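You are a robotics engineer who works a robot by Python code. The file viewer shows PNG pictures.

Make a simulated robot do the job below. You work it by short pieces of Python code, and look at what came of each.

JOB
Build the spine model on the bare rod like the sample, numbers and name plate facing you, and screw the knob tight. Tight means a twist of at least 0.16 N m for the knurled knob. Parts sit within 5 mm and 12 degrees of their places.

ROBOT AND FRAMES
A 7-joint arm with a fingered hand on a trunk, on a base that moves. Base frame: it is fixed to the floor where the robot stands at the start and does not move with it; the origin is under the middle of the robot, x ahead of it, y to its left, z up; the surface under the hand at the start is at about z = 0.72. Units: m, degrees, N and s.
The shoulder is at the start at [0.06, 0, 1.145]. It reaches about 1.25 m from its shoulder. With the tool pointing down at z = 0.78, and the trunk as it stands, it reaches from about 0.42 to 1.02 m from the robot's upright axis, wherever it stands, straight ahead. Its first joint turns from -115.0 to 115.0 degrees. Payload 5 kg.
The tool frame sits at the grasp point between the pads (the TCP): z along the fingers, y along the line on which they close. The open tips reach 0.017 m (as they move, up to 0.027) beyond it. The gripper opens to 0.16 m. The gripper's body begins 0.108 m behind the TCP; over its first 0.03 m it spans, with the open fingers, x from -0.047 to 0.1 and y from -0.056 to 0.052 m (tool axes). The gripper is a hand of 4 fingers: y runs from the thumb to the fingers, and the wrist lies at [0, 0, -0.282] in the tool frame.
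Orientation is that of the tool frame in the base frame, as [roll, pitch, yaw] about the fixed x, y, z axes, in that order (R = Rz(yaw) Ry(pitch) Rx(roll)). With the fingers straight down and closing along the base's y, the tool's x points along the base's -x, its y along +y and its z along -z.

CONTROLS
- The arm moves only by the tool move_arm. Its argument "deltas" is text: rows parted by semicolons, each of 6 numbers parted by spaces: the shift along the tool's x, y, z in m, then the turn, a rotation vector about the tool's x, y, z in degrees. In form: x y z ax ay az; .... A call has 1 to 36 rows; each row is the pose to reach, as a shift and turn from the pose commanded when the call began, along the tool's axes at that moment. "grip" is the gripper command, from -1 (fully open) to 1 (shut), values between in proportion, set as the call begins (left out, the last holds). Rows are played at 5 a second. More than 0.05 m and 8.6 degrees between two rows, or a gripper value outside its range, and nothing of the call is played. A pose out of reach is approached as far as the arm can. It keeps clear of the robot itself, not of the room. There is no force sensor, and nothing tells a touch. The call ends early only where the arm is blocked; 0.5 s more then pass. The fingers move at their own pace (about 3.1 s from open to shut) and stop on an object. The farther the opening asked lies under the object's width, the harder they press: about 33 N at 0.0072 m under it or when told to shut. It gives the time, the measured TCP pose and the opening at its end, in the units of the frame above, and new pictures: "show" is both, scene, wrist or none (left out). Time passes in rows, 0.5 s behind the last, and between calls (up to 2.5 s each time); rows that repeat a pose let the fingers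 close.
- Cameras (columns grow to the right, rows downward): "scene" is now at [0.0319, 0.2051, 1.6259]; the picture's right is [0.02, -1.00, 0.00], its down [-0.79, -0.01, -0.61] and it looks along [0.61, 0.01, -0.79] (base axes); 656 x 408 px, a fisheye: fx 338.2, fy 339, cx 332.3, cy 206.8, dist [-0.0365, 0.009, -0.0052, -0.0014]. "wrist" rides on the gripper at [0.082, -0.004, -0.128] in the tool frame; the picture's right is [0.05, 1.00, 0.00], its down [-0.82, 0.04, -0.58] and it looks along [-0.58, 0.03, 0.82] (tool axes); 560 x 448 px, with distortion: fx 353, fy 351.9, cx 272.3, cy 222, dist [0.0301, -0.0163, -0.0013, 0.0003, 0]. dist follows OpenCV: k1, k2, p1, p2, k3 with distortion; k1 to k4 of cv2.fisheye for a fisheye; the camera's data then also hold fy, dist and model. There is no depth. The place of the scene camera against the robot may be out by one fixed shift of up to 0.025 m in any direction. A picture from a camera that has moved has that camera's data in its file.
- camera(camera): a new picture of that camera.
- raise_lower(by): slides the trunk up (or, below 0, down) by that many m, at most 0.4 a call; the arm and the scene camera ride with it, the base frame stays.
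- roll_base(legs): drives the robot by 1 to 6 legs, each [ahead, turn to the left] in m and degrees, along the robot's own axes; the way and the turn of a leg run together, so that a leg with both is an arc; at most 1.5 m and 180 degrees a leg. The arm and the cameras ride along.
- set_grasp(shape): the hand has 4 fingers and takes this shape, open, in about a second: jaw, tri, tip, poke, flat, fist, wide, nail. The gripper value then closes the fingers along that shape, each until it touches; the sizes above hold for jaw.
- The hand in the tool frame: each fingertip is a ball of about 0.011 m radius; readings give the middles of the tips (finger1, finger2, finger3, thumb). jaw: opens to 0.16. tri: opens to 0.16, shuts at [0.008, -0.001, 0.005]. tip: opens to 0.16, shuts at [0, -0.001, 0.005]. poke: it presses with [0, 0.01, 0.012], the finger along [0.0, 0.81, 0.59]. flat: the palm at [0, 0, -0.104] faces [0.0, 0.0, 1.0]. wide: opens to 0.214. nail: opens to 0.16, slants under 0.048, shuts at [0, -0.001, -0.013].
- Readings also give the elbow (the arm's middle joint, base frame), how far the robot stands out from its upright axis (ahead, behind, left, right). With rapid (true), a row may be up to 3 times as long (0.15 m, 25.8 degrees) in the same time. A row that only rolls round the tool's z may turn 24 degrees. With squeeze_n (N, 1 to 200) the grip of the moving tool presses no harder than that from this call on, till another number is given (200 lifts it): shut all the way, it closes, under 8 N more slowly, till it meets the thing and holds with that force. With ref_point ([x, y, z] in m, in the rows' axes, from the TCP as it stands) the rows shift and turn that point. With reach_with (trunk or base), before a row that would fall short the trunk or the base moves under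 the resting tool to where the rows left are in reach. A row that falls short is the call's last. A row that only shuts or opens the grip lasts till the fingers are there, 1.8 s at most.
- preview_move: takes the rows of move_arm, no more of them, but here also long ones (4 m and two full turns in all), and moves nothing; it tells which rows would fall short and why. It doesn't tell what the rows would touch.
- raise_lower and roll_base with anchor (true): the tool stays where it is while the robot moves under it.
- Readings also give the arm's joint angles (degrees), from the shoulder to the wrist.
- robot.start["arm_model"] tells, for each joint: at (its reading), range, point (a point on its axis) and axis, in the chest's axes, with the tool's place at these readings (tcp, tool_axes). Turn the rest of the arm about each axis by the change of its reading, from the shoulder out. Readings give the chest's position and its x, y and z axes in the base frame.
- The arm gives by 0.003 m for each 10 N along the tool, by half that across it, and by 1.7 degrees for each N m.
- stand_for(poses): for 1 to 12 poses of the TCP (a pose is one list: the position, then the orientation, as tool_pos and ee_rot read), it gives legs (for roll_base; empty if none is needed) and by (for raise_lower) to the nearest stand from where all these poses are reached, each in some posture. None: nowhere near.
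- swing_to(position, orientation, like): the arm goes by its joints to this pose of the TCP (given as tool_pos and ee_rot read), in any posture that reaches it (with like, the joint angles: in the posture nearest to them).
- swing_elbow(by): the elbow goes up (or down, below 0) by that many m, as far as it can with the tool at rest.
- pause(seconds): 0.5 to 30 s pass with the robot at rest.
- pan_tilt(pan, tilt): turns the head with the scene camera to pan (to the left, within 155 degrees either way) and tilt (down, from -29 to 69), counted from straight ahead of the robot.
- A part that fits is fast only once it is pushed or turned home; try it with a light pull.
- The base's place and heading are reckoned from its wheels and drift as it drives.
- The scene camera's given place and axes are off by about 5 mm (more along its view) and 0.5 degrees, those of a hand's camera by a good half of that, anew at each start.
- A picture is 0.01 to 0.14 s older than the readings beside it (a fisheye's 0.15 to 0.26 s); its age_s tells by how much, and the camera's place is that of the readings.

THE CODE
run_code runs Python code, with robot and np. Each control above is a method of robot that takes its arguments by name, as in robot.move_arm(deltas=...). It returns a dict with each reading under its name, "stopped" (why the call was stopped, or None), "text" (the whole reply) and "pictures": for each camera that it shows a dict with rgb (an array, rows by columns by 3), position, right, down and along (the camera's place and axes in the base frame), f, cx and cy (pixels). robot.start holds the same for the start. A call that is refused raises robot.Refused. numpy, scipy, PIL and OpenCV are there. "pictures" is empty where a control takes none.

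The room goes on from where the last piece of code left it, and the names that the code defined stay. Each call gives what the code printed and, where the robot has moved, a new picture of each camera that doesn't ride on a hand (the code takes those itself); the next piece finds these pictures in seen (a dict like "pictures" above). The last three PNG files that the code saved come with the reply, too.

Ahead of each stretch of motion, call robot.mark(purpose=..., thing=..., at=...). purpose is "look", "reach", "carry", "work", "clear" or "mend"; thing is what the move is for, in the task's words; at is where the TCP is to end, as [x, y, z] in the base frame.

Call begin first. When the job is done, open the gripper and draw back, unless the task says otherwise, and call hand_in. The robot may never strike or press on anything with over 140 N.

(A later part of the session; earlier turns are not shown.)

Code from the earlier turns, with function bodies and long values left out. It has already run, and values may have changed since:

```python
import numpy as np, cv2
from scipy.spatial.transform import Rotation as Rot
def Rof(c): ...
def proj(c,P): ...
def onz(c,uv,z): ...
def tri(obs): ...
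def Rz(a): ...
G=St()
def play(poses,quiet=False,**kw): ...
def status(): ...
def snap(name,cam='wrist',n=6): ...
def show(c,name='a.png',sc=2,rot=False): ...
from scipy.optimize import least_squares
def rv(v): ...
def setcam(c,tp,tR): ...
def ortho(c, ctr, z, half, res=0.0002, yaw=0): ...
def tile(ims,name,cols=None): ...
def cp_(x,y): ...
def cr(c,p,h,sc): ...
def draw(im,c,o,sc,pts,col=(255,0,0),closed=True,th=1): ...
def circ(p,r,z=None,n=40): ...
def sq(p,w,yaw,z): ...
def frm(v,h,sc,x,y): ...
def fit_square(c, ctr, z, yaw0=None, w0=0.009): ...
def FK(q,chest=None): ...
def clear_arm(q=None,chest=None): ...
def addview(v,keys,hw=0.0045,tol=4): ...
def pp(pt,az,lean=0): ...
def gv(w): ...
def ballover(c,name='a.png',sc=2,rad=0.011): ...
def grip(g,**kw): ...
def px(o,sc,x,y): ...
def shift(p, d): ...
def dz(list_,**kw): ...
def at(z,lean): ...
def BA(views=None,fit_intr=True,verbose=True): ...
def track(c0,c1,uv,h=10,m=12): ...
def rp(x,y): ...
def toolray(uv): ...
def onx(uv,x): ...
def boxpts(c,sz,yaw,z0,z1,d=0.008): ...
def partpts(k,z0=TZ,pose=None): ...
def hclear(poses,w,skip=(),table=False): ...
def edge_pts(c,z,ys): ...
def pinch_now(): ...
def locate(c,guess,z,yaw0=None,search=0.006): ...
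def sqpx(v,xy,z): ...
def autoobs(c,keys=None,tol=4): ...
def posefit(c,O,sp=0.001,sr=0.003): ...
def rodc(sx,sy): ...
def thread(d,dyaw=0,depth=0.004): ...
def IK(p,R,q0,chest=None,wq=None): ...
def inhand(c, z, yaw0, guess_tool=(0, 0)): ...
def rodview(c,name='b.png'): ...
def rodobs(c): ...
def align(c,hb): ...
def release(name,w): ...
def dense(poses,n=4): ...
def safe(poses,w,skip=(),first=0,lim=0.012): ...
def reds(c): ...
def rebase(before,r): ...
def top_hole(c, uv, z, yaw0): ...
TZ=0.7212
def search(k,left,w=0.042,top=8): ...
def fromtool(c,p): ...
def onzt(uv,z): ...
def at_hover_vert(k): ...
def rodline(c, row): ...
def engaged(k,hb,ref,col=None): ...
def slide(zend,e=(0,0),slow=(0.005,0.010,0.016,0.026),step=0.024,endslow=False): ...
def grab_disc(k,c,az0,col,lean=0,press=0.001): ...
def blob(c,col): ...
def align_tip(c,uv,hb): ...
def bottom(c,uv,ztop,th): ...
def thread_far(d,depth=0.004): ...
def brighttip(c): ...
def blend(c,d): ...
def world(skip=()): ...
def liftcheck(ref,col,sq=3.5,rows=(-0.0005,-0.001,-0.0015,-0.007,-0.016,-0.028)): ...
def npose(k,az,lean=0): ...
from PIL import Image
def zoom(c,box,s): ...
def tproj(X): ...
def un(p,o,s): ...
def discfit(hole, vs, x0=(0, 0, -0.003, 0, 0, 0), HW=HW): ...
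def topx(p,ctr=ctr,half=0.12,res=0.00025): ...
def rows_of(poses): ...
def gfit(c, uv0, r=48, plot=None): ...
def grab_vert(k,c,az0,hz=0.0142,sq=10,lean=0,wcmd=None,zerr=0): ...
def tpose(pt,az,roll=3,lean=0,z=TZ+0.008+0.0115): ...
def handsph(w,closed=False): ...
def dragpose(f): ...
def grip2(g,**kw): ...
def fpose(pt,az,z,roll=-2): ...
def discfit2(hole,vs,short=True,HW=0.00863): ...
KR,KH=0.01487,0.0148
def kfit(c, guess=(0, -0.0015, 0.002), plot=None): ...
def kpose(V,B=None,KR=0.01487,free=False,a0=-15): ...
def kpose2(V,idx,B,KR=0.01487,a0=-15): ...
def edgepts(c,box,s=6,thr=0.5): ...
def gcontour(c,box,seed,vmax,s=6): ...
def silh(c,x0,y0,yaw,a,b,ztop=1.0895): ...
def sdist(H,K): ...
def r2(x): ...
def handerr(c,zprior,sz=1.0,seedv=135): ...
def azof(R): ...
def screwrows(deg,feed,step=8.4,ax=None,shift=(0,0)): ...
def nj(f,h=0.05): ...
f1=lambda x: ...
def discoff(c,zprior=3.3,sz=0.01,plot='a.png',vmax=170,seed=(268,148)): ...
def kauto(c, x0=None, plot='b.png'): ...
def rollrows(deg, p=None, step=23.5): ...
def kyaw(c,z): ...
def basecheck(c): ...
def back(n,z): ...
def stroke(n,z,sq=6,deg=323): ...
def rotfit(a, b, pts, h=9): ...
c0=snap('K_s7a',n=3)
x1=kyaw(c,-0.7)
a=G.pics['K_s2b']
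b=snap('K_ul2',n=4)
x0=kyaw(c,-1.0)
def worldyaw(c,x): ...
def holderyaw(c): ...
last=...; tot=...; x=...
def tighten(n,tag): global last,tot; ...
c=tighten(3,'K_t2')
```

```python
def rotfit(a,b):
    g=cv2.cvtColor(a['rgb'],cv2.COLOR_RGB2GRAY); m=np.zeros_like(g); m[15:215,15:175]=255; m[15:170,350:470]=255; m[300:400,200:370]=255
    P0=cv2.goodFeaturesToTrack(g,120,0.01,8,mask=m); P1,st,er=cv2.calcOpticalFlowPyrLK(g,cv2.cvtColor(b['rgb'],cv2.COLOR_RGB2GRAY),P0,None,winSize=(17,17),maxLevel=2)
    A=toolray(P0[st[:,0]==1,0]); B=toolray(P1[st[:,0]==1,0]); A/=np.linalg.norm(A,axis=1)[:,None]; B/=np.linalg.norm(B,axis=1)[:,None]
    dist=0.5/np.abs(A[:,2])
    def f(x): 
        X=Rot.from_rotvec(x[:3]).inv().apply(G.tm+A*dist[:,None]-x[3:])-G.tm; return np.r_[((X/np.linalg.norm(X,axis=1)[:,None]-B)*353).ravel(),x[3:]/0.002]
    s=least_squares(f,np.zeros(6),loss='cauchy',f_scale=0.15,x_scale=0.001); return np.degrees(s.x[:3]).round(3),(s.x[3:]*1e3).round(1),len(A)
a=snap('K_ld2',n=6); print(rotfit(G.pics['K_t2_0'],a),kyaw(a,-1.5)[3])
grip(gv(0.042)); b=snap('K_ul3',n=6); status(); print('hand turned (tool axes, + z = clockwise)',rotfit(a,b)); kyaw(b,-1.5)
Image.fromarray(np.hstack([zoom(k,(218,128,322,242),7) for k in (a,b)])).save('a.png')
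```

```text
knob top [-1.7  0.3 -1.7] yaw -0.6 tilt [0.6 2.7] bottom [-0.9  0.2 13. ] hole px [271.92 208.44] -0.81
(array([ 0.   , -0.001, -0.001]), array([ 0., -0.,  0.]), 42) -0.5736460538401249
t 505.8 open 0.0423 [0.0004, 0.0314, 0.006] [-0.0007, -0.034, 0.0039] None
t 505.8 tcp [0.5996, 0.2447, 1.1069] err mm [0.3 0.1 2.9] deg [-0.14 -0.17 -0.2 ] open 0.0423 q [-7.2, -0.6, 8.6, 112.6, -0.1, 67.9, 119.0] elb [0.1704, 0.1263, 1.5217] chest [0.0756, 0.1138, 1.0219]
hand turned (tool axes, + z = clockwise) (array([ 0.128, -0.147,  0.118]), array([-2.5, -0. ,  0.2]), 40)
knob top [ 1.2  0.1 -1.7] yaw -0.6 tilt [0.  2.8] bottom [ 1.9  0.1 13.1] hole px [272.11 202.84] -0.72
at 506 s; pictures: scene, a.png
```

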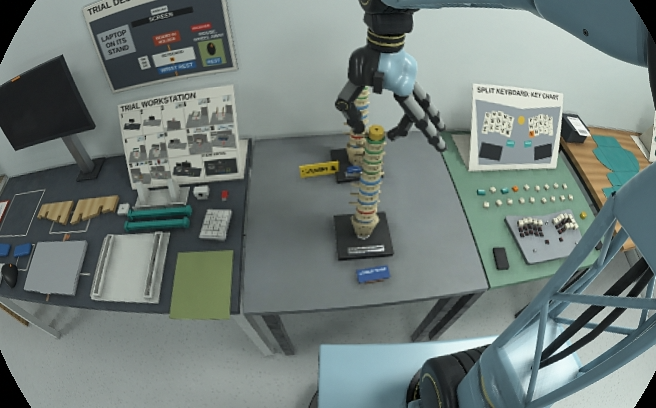

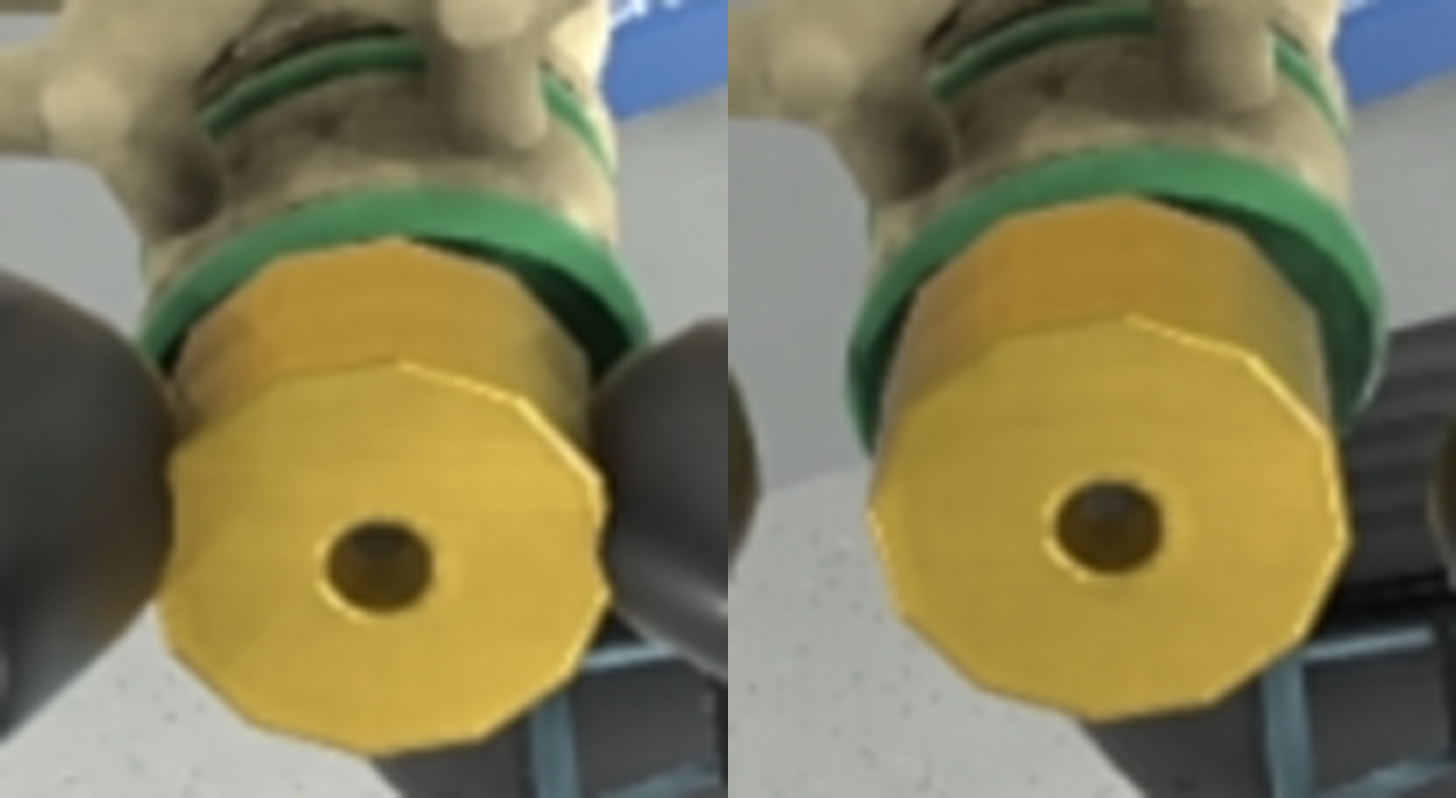

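```python
from scipy.ndimage import map_coordinates as mc
def kang(c,x,verbose=False):
    im=np.log(cv2.GaussianBlur(c['rgb'].astype(np.float32),(0,0),0.6)+25); out=[]
    rr=np.arange(13.2,16.6,0.05)
    for th,dz_ in ((np.arange(125,236,2.0),0),(np.arange(-50,51,2.0),KH*1e3)):
        T,Rr=np.meshgrid(np.radians(th),rr,indexing='ij'); X=np.stack([x[0]+Rr*np.cos(T),x[1]+Rr*np.sin(T),0*T+x[2]+dz_],-1)/1e3
        u=tproj(X.reshape(-1,3)); I=np.stack([mc(im[...,k],[u[:,1],u[:,0]],order=3).reshape(T.shape) for k in range(3)],-1)
        g=np.linalg.norm(np.gradient(I,axis=1),axis=2); w=np.clip(g-0.7*g.max(1,keepdims=True),0,None); r=(w*rr).sum(1)/w.sum(1)
        t=np.radians(th); best=[]
        for ph in np.arange(0,30,0.25):
            m=14.49/np.cos(np.radians((th-ph)%30-15)); A=np.c_[np.ones_like(t),np.cos(t),np.sin(t),np.cos(2*t),np.sin(2*t)]; e=r-m; k=np.linalg.lstsq(A,e,rcond=None)[0]; best.append((np.abs(e-A@k).mean(),ph))
        out.append(min(best))
    if verbose: print(out)
    w=np.array([1/o[0]**2 for o in out]); ph=np.degrees(np.angle((w*np.exp(1j*np.radians([o[1]*12 for o in out]))).sum()))/12
    return (azof(c['cR'])-ph)%30
import io,contextlib
def kw(k,z=-1.5):
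    c=G.pics[k] if isinstance(k,str) else k; G.kuv=np.array([271,204.])
    with contextlib.redirect_stdout(io.StringIO()): x=kyaw(c,z)
    return round(kang(c,x),1)
for k in ('K_w5','K_s6b','K_ul','K_t0','K_s7a','K_s7b','K_ul2','K_t1','K_t1g','K_t1_0','K_t1_1','K_t2_0','K_ul3'): print(k,round(azof(G.pics[k]['cR'])),kw(k))
```

```text
K_w5 -96 23.4
K_s6b -59 28.8
K_ul -59 29.3
K_t0 58 29.5
K_s7a 58 29.9
K_s7b -59 21.8
K_ul2 -59 21.8
K_t1 23 23.2
K_t1g 23 22.4
K_t1_0 11 22.4
K_t1_1 -1 15.8
K_t2_0 -13 16.2
K_ul3 -13 17.8
at 506 s; pictures: none, as the robot has not moved
```

```python
play([(G.p+[0,0,-0.0005],G.R)]*5,grip=1,squeeze_n=30)
c=snap('K_t3g',n=4); print(kw(c),c['tips'][1],c['tips'][3]); G.t3=c
for i in range(2):
    play([(G.p,Rz(-a_)@G.R) for a_ in (5,10)])
    c=snap(f'K_t3_{i}',n=4); print('knob',kw(c),G.kuv,c['tips'][1],c['tips'][3])
tile([ortho(setcam(k,k['cp'],k['cR']) or k,(0.58,0.24),0.742,0.12,0.0004) for k in (G.t3,c)],'a.png')
Image.fromarray(np.hstack([zoom(k,(208,128,332,242),6) for k in (G.t3,c)])).save('b.png')
```

```text
t 508.3 tcp [0.6001, 0.2445, 1.1068] err mm [ 0.8 -0.1  3.3] deg [-0.24 -0.15 -0.1 ] open 0.0252 q [-7.2, -0.6, 8.6, 112.7, -0.2, 67.8, 119.0] elb [0.1704, 0.1263, 1.5217] chest [0.0757, 0.1138, 1.0219]
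16.9 [-0.0008, 0.0226, 0.006] [-0.0002, -0.0242, 0.0032]
t 509.1 tcp [0.5988, 0.2453, 1.1054] err mm [-0.5  0.7  1.9] deg [-0.05  0.13  0.2 ] open 0.0247 q [-7.1, -0.6, 8.6, 112.7, 0.0, 67.9, 128.6] elb [0.1704, 0.1263, 1.5217] chest [0.0754, 0.114, 1.0219]
knob 16.3 [271.6602 201.3426] [0.0004, 0.0221, 0.0068] [-0.0002, -0.0242, 0.0032]
t 509.9 tcp [0.5995, 0.243, 1.1054] err mm [ 0.2 -1.6  1.9] deg [-0.25  0.16  0.1 ] open 0.0244 q [-7.1, -0.4, 8.7, 112.5, -0.1, 68.1, 138.6] elb [0.1751, 0.1291, 1.5204] chest [0.0757, 0.1137, 1.0219]
knob 15.7 [271.0545 203.9491] [0.0001, 0.0207, 0.0055] [0.0, -0.0238, 0.0032]
at 510 s; pictures: scene, a.png, b.png
```

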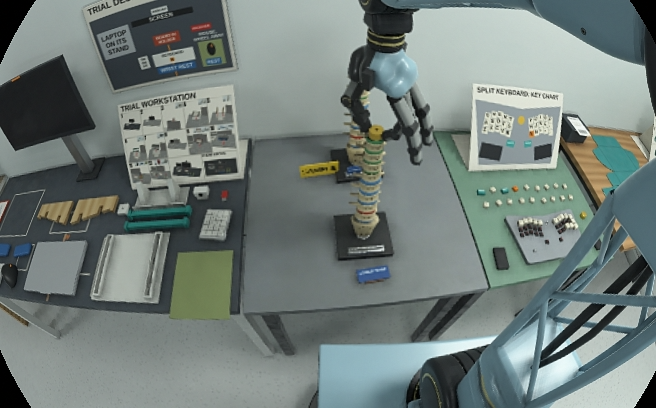

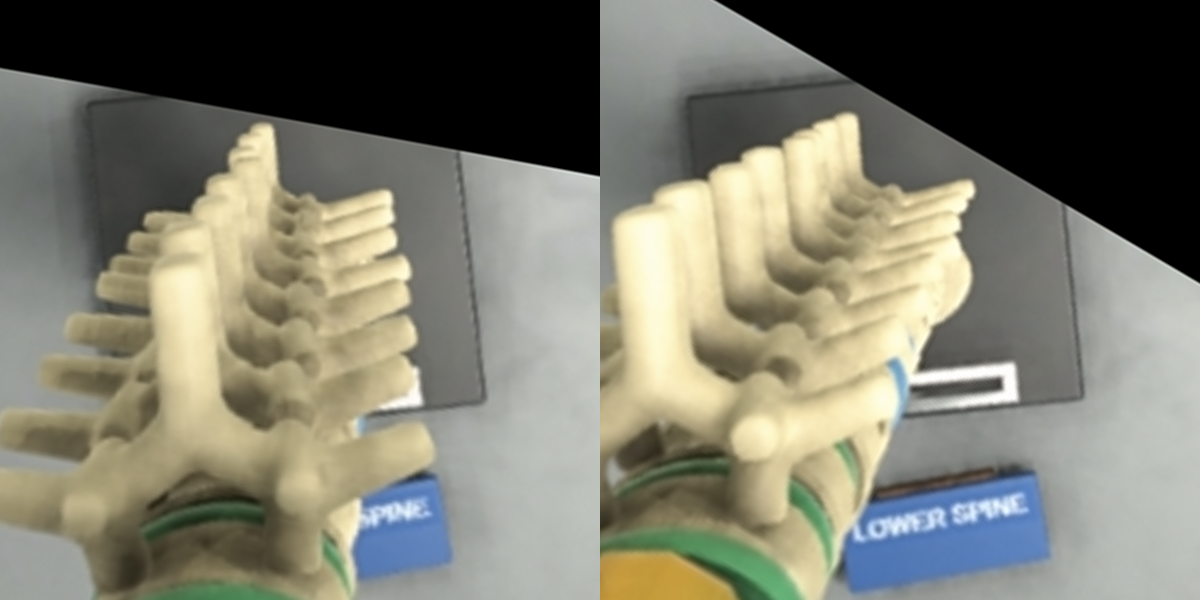

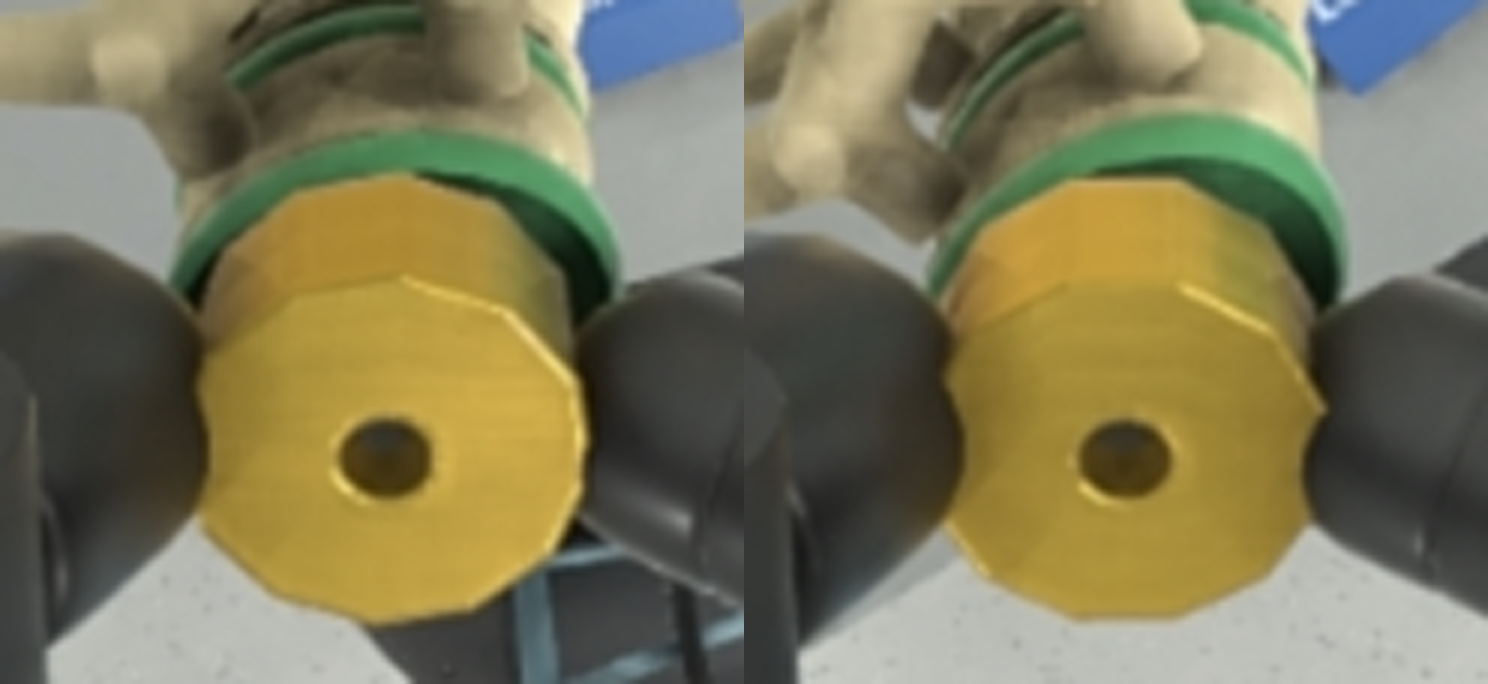

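```python
print(c['tips'])
for i in range(2,4):
    play([(G.p,Rz(-a_)@G.R) for a_ in (6,12)])
    c=snap(f'K_t3_{i}',n=4); print('knob',kw(c),G.kuv,c['tips'])
show(c,'a.png')
```

```text
[[0.0304, 0.095, 0.0044], [0.0001, 0.0207, 0.0055], [-0.0297, 0.0935, 0.0051], [0.0, -0.0238, 0.0032]]
t 510.6 tcp [0.5995, 0.2434, 1.1056] err mm [ 0.2 -1.2  2.1] deg [-0.21 -0.35  0.6 ] open 0.0243 q [-7.1, -0.6, 8.7, 112.7, -0.1, 67.8, 150.3] elb [0.171, 0.1224, 1.5239] chest [0.0756, 0.1138, 1.0219]
knob 16.5 [271.958  202.9485] [[0.0304, 0.095, 0.0044], [0.0001, 0.0207, 0.0055], [-0.0297, 0.0935, 0.0051], [0.0, -0.0238, 0.0032]]
t 511.3 tcp [0.5984, 0.2464, 1.106] err mm [-0.9  1.8  2.5] deg [-0.11  0.17  1.  ] open 0.0251 q [-7.0, -0.5, 8.8, 112.5, 0.0, 68.0, 162.0] elb [0.1706, 0.1228, 1.5198] chest [0.0753, 0.1141, 1.0219]
knob 15.0 [272.3983 199.0156] [[0.0304, 0.095, 0.0044], [-0.0001, 0.0223, 0.0064], [-0.0297, 0.0935, 0.0051], [0.0, -0.0238, 0.0032]]
at 511 s; pictures: scene, a.png
```

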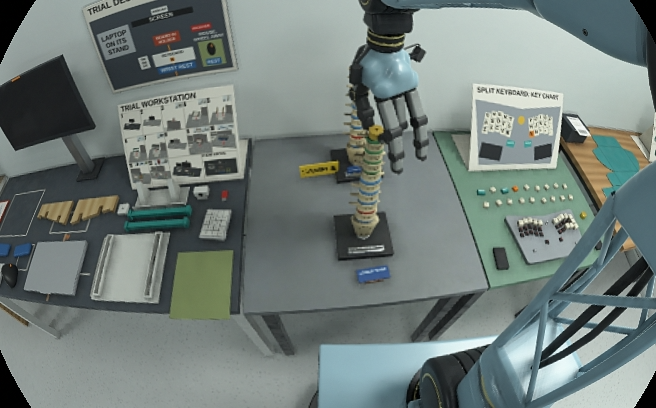

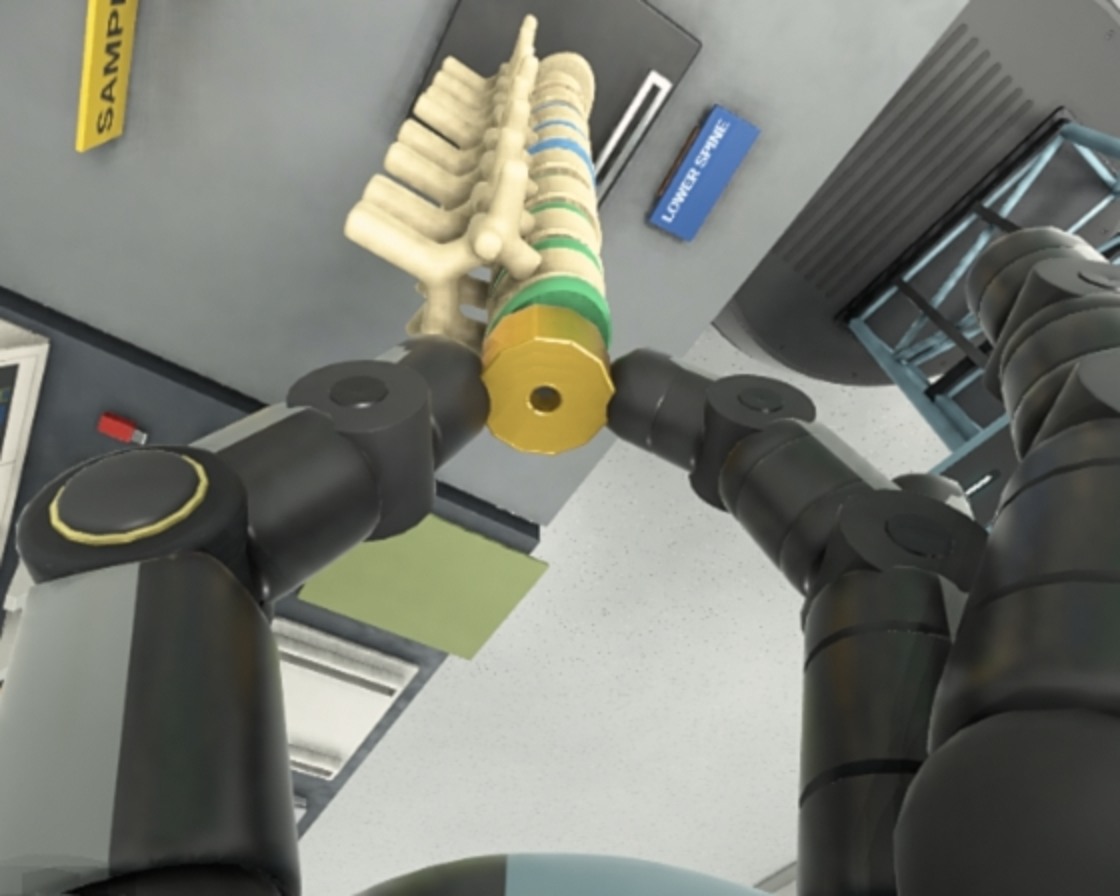

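```python
a=snap('K_ld3',n=6)
robot.mark(purpose='clear',thing='knob',at=G.p.round(4).tolist())
grip(gv(0.05),squeeze_n=10); b=snap('K_ul4',n=6); status()
g=cv2.cvtColor(a['rgb'],cv2.COLOR_RGB2GRAY); m=np.zeros_like(g); m[15:185,15:150]=255; m[15:125,310:470]=255; m[270:400,185:290]=255
P0=cv2.goodFeaturesToTrack(g,120,0.01,8,mask=m); P1,st,er=cv2.calcOpticalFlowPyrLK(g,cv2.cvtColor(b['rgb'],cv2.COLOR_RGB2GRAY),P0,None,winSize=(17,17),maxLevel=3)
setcam(a,a['cp'],a['cR']); A=onz(a,P0[st[:,0]==1,0],TZ); B=onz(a,P1[st[:,0]==1,0],TZ)
M,inl=cv2.estimateAffinePartial2D(A[:,:2].astype(np.float32)*1000,B[:,:2].astype(np.float32)*1000,ransacReprojThreshold=0.8)
ang=np.degrees(np.arctan2(M[1,0],M[0,0])); print('spring-back deg',round(ang,3),'=> N m',round(abs(ang)/1.7,2),inl.sum(),'knob',kw(b))
Image.fromarray(np.hstack([zoom(k,(208,128,332,242),6) for k in (a,b)])).save('a.png')
```

```text
t 513.2 open 0.0515 [-0.0003, 0.0366, 0.0064] [0.0001, -0.0376, 0.0036] None
t 513.2 tcp [0.5997, 0.2439, 1.1065] err mm [ 0.4 -0.7  3. ] deg [ 0.05 -0.08  0.  ] open 0.0515 q [-6.9, -0.5, 8.7, 112.5, 0.1, 68.0, 162.6] elb [0.1706, 0.1228, 1.5198] chest [0.0756, 0.1138, 1.0219]
spring-back deg 1.018 => N m 0.6 29 knob 15.1
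at 513 s; pictures: scene, a.png
```

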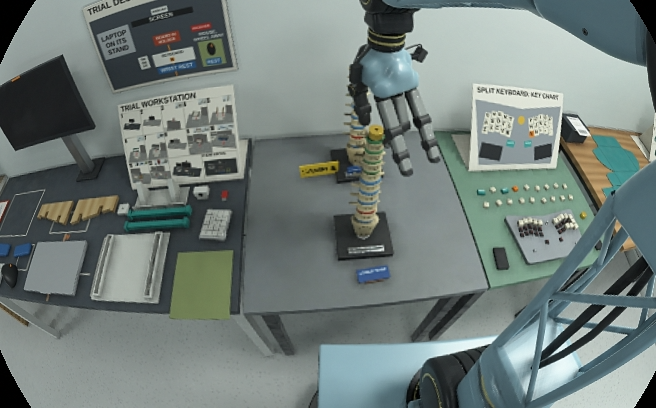

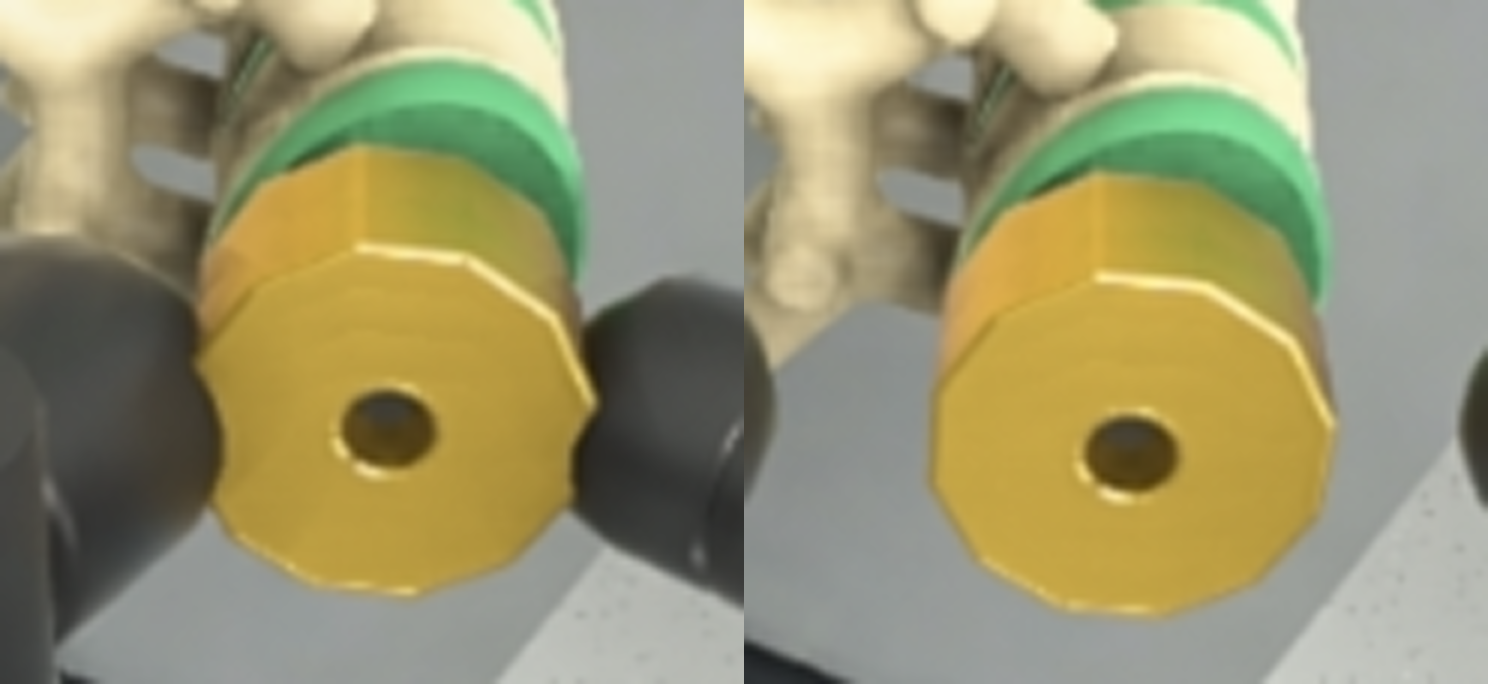

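```python
PL=np.array([0.505,0.225,0.74]); ims=[]; G.po={}
for k in ('l1c','gH_rel','gF_rel','K_w1','K_t0','K_ul4'):
    c=G.pics[k]; setcam(c,c['cp'],c['cR']); u=proj(c,PL)[0]; x0=int(np.clip(u[0]-62,0,436)); y0=int(np.clip(u[1]-62,0,324)); G.po[k]=(x0,y0); ims.append(zoom(c,(x0,y0,x0+124,y0+124),5))
print(G.po); tile(ims,'a.png',3)
ims=[]
for k in ('gM_h','gM_held','T11_held','gH_rel'):
    c=G.pics[k]; setcam(c,c['cp'],c['cR']); u=proj(c,[0.825,0.248,0.76])[0]; x0=int(np.clip(u[0]-75,0,410)); y0=int(np.clip(u[1]-75,0,298)); ims.append(zoom(c,(x0,y0,x0+150,y0+150),4))
tile(ims,'b.png',2)
s=snap('S_now','scene',6); Image.fromarray(zoom(s,(300,110,420,300),6)).save('c.png')
```

```text
{'l1c': (200, 0), 'gH_rel': (128, 0), 'gF_rel': (168, 0), 'K_w1': (286, 0), 'K_t0': (156, 37), 'K_ul4': (276, 19)}
at 513 s; pictures: a.png, b.png, c.png
```

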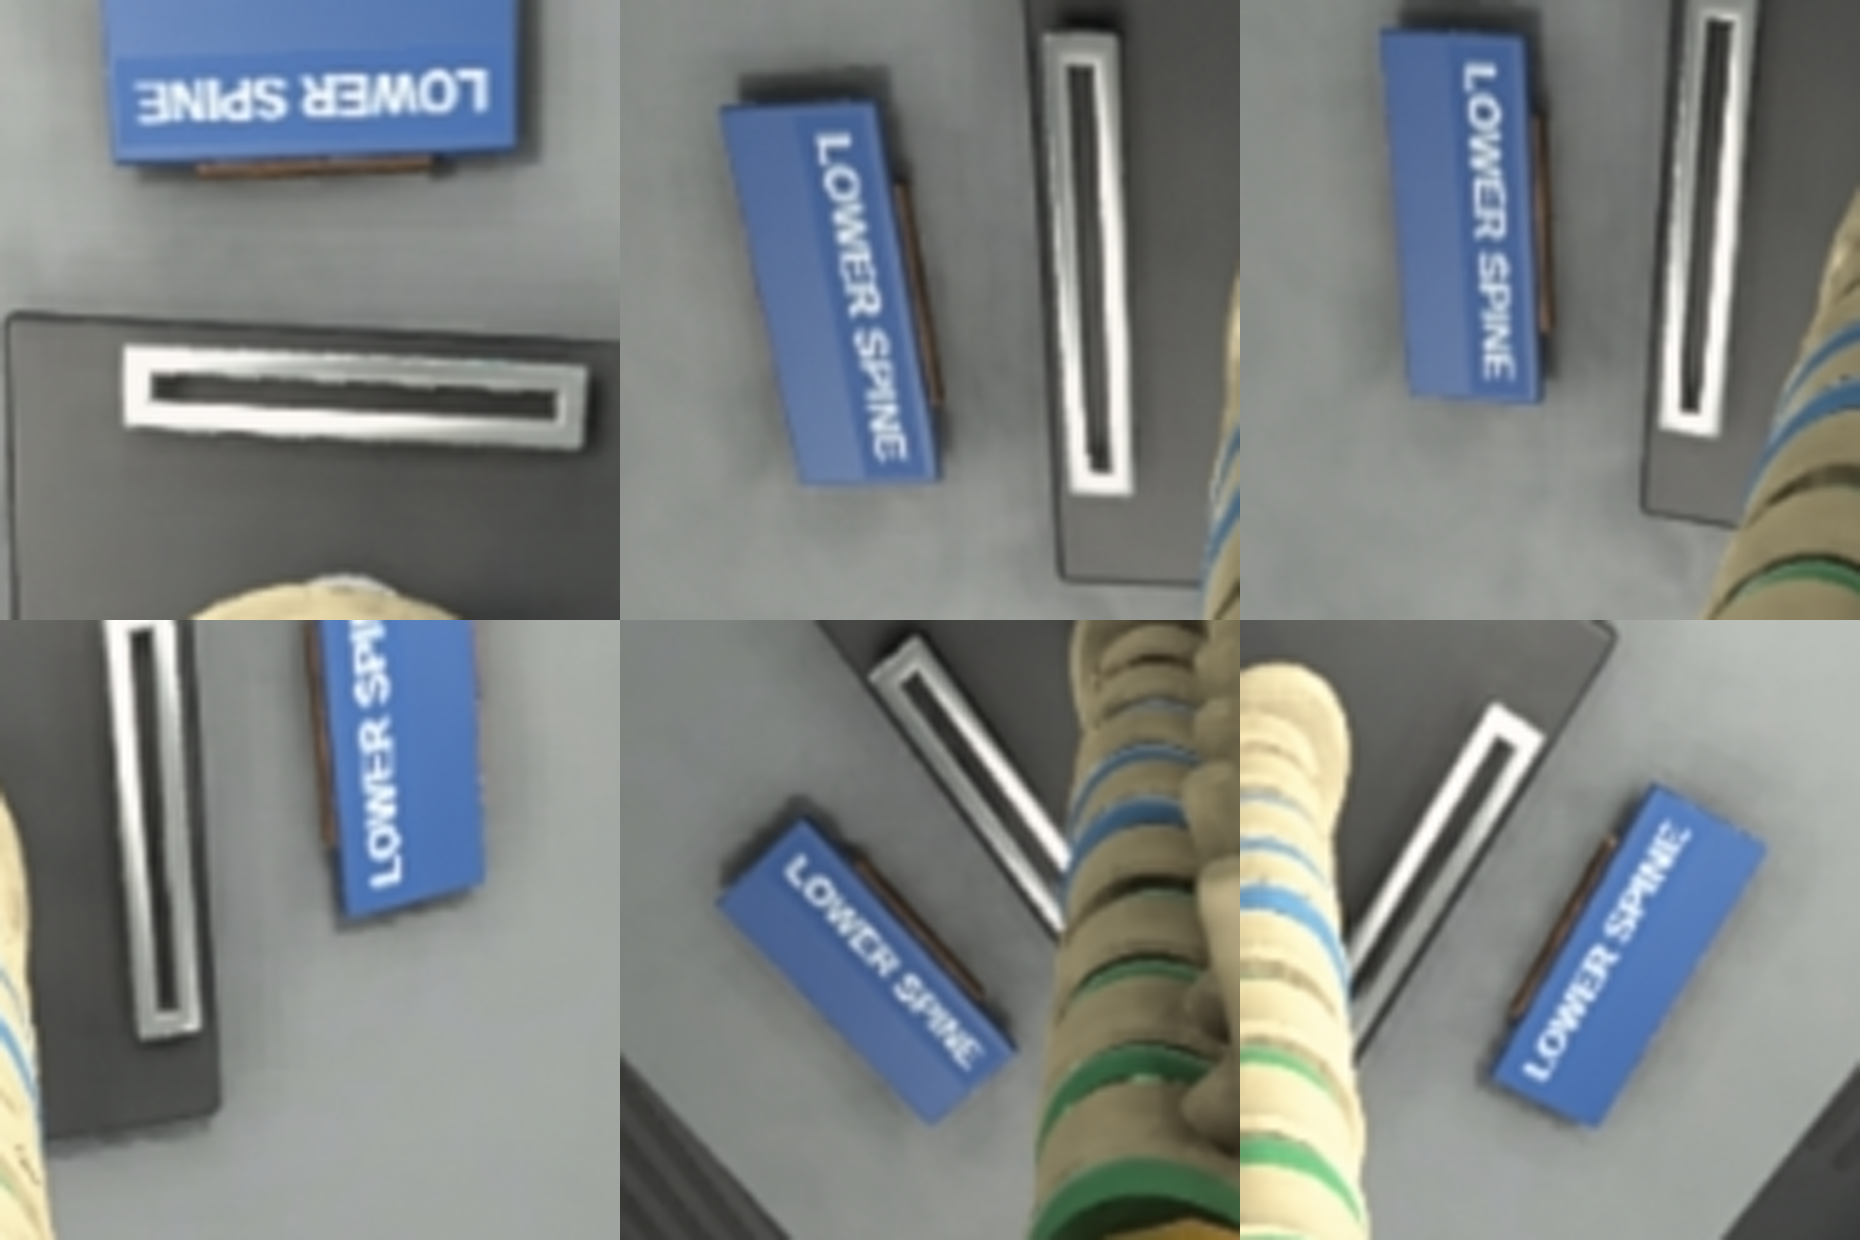

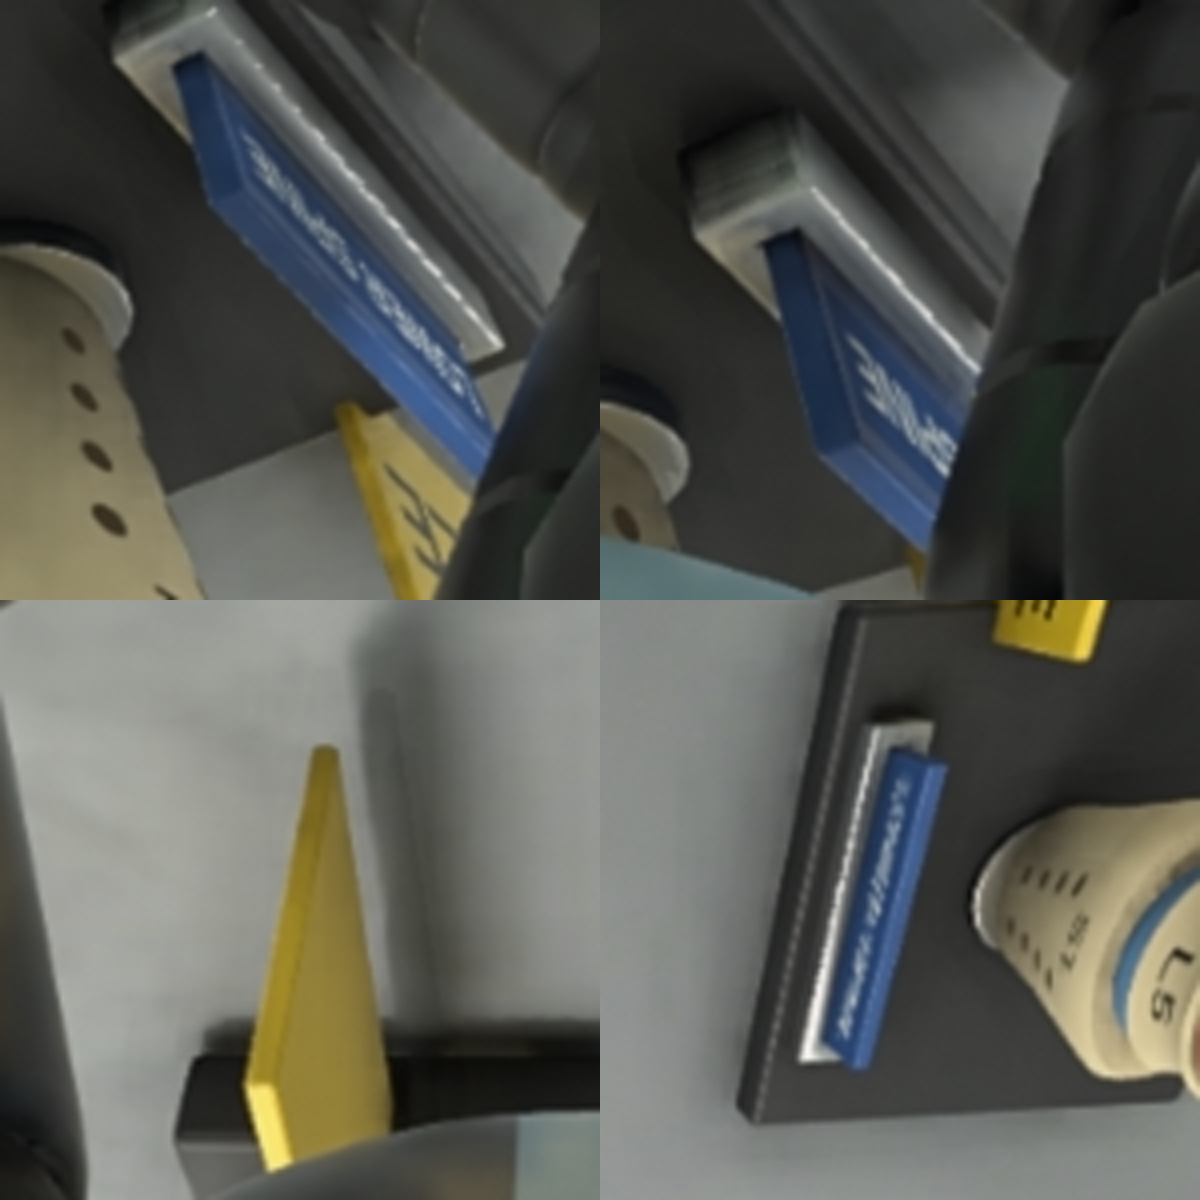

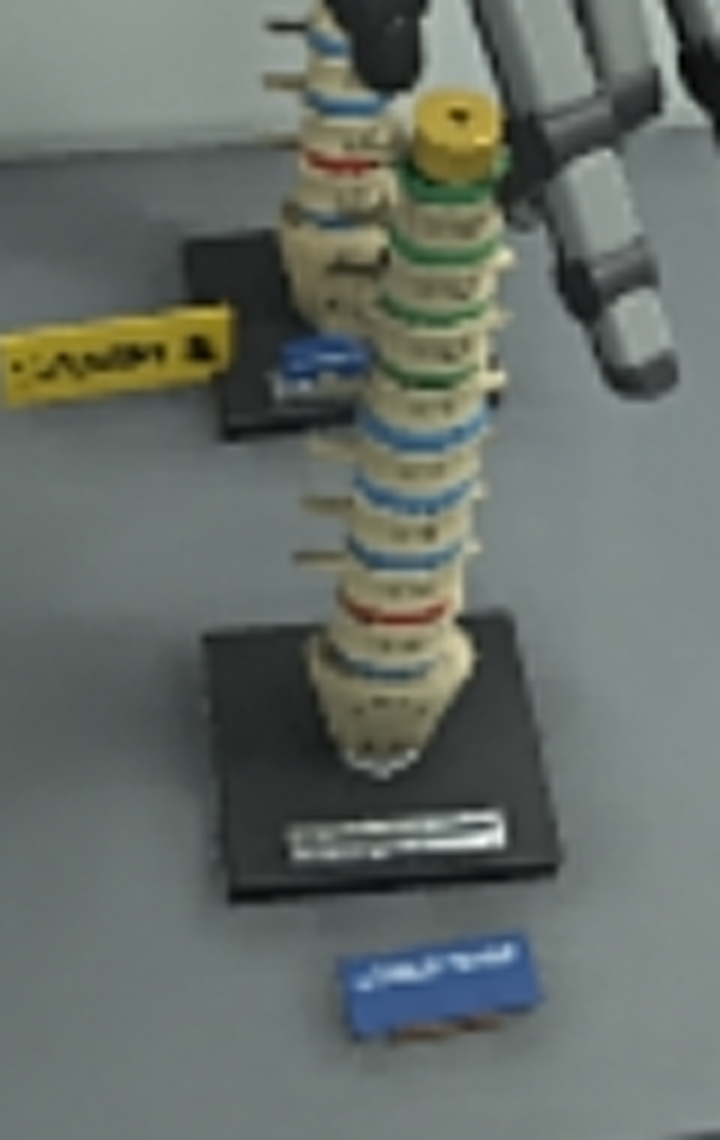

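```python
import inspect
picks={'TL':{'gH_rel':(256,102),'gF_rel':(286,33),'K_t0':(185,197),'K_ul4':(250,458),'l1c':(518,148),'K_w1':(348,298)},
'TR':{'gH_rel':(321,481),'gF_rel':(301,404),'K_t0':(397,430),'K_ul4':(413,163),'l1c':(114,163)},
'BR':{'gH_rel':(181,485),'gF_rel':(171,396),'K_t0':(310,505),'K_ul4':(527,226)},
'BL':{'gH_rel':(102,106),'gF_rel':(142,30),'K_t0':(98,283),'K_ul4':(355,510),'K_w1':(485,265)}}
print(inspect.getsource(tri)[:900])
for k,d in picks.items():
    obs=[(G.pics[n],un(p,G.po[n],5)) for n,p in d.items()]
    try:
        print(k,tri(obs))
    except Exception as e: print(k,e)
    for n,p in d.items(): print('   ',n,onz(G.pics[n],un(p,G.po[n],5),0.735).round(4), G.pics[n]['position'])
c=snap('S_now2','scene',6); show(c,'a.png',2)
```

```text
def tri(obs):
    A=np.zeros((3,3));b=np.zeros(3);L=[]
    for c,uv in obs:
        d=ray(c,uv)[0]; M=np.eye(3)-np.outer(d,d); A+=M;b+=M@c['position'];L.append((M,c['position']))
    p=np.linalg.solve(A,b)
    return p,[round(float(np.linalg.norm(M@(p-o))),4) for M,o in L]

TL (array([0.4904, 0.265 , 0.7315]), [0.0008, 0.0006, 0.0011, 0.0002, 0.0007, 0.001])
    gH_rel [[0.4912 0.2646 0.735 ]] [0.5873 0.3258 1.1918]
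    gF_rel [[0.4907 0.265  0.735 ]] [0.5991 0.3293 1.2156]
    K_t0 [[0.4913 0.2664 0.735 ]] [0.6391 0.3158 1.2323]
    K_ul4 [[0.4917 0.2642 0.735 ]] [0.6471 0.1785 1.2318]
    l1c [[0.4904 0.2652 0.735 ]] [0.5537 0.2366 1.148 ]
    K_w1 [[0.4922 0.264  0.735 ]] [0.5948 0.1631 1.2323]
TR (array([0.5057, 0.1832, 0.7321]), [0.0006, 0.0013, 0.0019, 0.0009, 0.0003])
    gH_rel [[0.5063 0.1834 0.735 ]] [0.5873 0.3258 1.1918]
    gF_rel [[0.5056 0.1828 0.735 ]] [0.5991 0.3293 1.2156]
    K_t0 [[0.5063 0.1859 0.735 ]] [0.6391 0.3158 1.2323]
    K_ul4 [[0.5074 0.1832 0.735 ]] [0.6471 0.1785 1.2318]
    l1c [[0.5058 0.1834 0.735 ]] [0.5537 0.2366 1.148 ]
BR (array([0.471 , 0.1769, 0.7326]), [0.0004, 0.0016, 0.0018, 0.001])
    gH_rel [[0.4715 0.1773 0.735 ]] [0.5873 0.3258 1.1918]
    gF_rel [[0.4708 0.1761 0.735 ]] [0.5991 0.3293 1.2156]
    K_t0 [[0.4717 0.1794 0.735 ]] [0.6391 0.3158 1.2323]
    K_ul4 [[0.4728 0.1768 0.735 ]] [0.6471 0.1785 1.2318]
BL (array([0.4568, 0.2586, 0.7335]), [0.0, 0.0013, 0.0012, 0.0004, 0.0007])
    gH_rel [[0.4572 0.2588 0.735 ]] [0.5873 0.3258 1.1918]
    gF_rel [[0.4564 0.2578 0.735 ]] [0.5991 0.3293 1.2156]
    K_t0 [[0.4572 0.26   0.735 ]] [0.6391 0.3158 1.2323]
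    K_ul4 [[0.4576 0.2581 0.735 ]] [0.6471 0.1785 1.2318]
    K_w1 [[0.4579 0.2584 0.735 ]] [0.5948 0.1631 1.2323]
at 513 s; pictures: a.png
```

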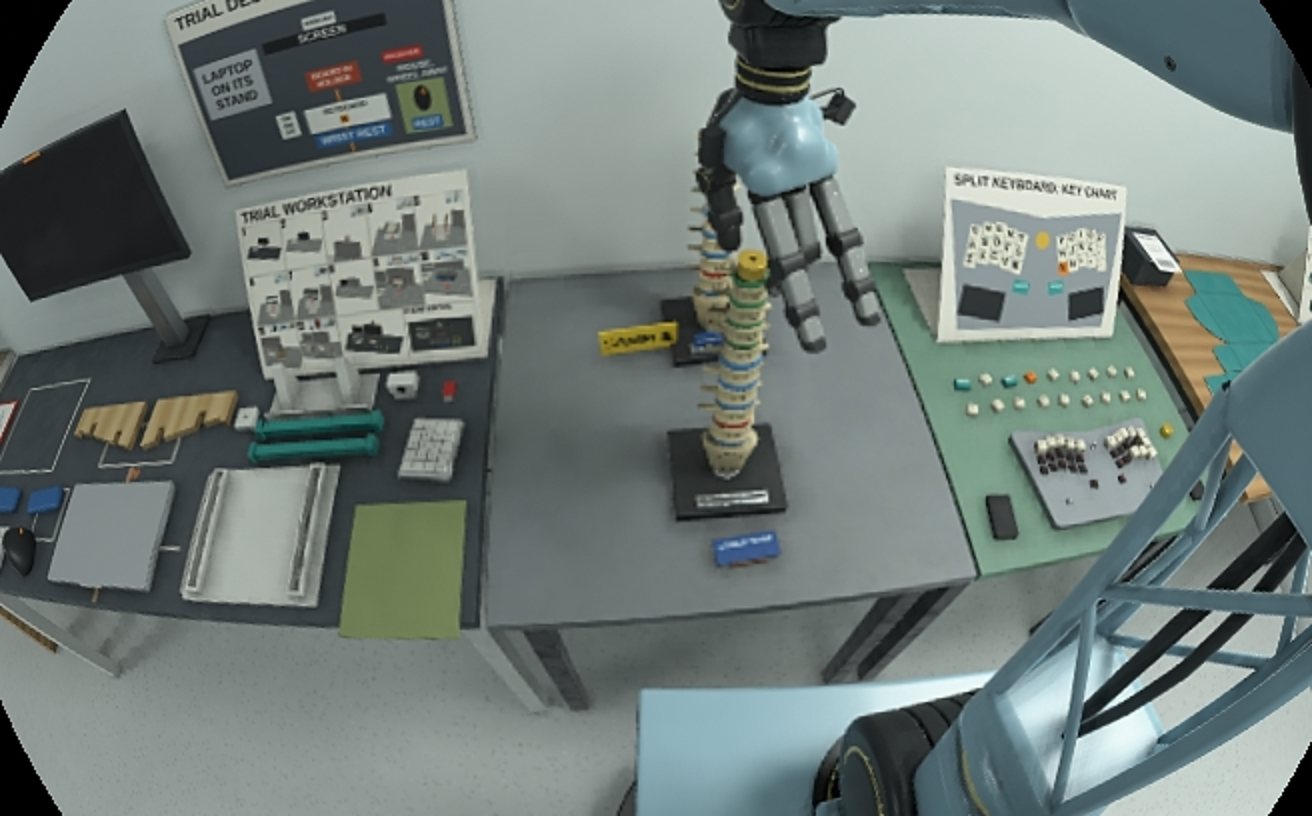

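```python
from PIL import Image
PC=np.array([0.481,0.221,0.732]); HC=np.array([0.545,0.237,0.755]); SP=np.array([0.822,0.255,0.765])
def best(P,n=12):
    L=[]
    for k,c in G.pics.items():
        if c.get('model')=='fisheye': continue
        X=(P-c['position'])@Rof(c)
        if X[2]<=0.05: continue
        if abs(X[0]/X[2])>0.8 or abs(X[1]/X[2])>0.65: continue
        u=proj(c,P)[0]
        if 10<u[0]<550 and 10<u[1]<438: L.append((round(float(X[2]),3),k,u.round()))
    return sorted(L,key=lambda a:a[0])[:n]
for P in (PC,HC,SP):
    print(P); 
    for b in best(P,16): print('  ',b,G.pics[b[1]]['position'])
```

```text
[0.481 0.221 0.732]
   (0.159, 'w17', array([35., 68.])) [0.393  0.29   0.9012]
   (0.162, 'w13', array([43., 68.])) [0.3926 0.2865 0.9051]
   (0.328, 'w55', array([120., 425.])) [ 0.7588 -0.0231  0.8903]
   (0.349, 'w6', array([302., 345.])) [0.7977 0.3303 0.892 ]
   (0.35, 'w5', array([299., 342.])) [0.7981 0.3278 0.8928]
   (0.364, 'l1c', array([262.,  12.])) [0.5537 0.2366 1.148 ]
   (0.379, 'w46', array([158.,  70.])) [0.5873 0.3269 1.1346]
   (0.38, 'w47', array([158.,  72.])) [0.5868 0.3281 1.1358]
   (0.38, 'l1b', array([262.,  15.])) [0.556  0.2386 1.1648]
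   (0.381, 'w4', array([249., 341.])) [0.8018 0.2785 0.9682]
   (0.381, 'w56', array([157.,  72.])) [0.5874 0.3279 1.1364]
   (0.39, 'w52', array([160.,  89.])) [0.5881 0.3193 1.1411]
   (0.396, 'w60', array([161., 106.])) [0.5899 0.3075 1.1441]
   (0.425, 'gH_dn', array([172.,  59.])) [0.5889 0.326  1.1908]
   (0.426, 'gH_rel', array([171.,  60.])) [0.5873 0.3258 1.1918]
   (0.437, 'K_w1', array([367.,  20.])) [0.5948 0.1631 1.2323]
[0.545 0.237 0.755]
   (0.176, 'w17', array([ 15., 213.])) [0.393  0.29   0.9012]
   (0.18, 'w13', array([ 22., 209.])) [0.3926 0.2865 0.9051]
   (0.277, 'w55', array([ 46., 422.])) [ 0.7588 -0.0231  0.8903]
   (0.286, 'w6', array([309., 335.])) [0.7977 0.3303 0.892 ]
   (0.287, 'w5', array([305., 332.])) [0.7981 0.3278 0.8928]
   (0.324, 'w4', array([246., 318.])) [0.8018 0.2785 0.9682]
   (0.349, 'gM_dn', array([271.,  12.])) [0.5113 0.2312 1.1589]
   (0.349, 'gM_rel', array([271.,  12.])) [0.5113 0.231  1.159 ]
   (0.357, 'w46', array([216.,  70.])) [0.5873 0.3269 1.1346]
   (0.359, 'w47', array([216.,  72.])) [0.5868 0.3281 1.1358]
   (0.359, 'w56', array([215.,  73.])) [0.5874 0.3279 1.1364]
   (0.365, 'l1c', array([268.,  81.])) [0.5537 0.2366 1.148 ]
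   (0.368, 'w52', array([217.,  89.])) [0.5881 0.3193 1.1411]
   (0.374, 'w60', array([217., 104.])) [0.5899 0.3075 1.1441]
   (0.381, 'l1b', array([268.,  81.])) [0.556  0.2386 1.1648]
   (0.389, 'w58', array([271., 123.])) [0.6805 0.2582 1.1355]
[0.822 0.255 0.765]
   (0.182, 'w32', array([418., 374.])) [0.6619 0.1629 0.868 ]
   (0.182, 'w33', array([418., 374.])) [0.6619 0.1629 0.868 ]
   (0.191, 'gM_lift', array([408., 401.])) [0.8088 0.053  0.8649]
   (0.209, 'gM_h', array([404., 355.])) [0.8066 0.0546 0.8895]
   (0.21, 'w31', array([392., 318.])) [0.6638 0.1633 0.9033]
   (0.306, 'T12_h', array([ 57., 423.])) [0.489  0.4116 0.914 ]
   (0.365, 'w46', array([487., 101.])) [0.5873 0.3269 1.1346]
   (0.367, 'w47', array([485., 103.])) [0.5868 0.3281 1.1358]
   (0.369, 'w56', array([483., 105.])) [0.5874 0.3279 1.1364]
   (0.375, 'w52', array([481., 120.])) [0.5881 0.3193 1.1411]
   (0.377, 'w11', array([245., 247.])) [0.4564 0.2258 0.8613]
   (0.378, 'w12', array([245., 247.])) [0.4556 0.2261 0.8607]
   (0.379, 'w60', array([478., 130.])) [0.5899 0.3075 1.1441]
   (0.406, 'gH_dn', array([468.,  80.])) [0.5889 0.326  1.1908]
   (0.408, 'gH_rel', array([466.,  79.])) [0.5873 0.3258 1.1918]
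   (0.41, 'gF_rel', array([498.,  92.])) [0.5991 0.3293 1.2156]
at 513 s; pictures: none, as the robot has not moved
```

```python
def around(k,P,h=60,s=5):
    c=G.pics[k]; u=proj(c,P)[0]; x0=int(np.clip(u[0]-h,0,c['rgb'].shape[1]-2*h)); y0=int(np.clip(u[1]-h,0,c['rgb'].shape[0]-2*h))
    im=zoom(c,(x0,y0,x0+2*h,y0+2*h),s).copy(); cv2.putText(im,f'{k} {x0},{y0} s{s}',(5,20),0,0.6,(255,0,255),2); return im
Image.fromarray(np.hstack([zoom(G.pics['w17'],(0,0,200,330),3),zoom(G.pics['w13'],(0,0,200,330),3)])).save('a.png')
Image.fromarray(np.hstack([around('w33',SP,110,3),around('gM_h',SP,110,3)])).save('b.png')
Image.fromarray(np.vstack([np.hstack([around('w55',PC,80,4),around('w6',PC,80,4)]),np.hstack([around('w4',PC,80,4),around('w46',(PC+HC)/2,80,4)])])).save('c.png')
```

```text
at 513 s; pictures: a.png, b.png, c.png
```

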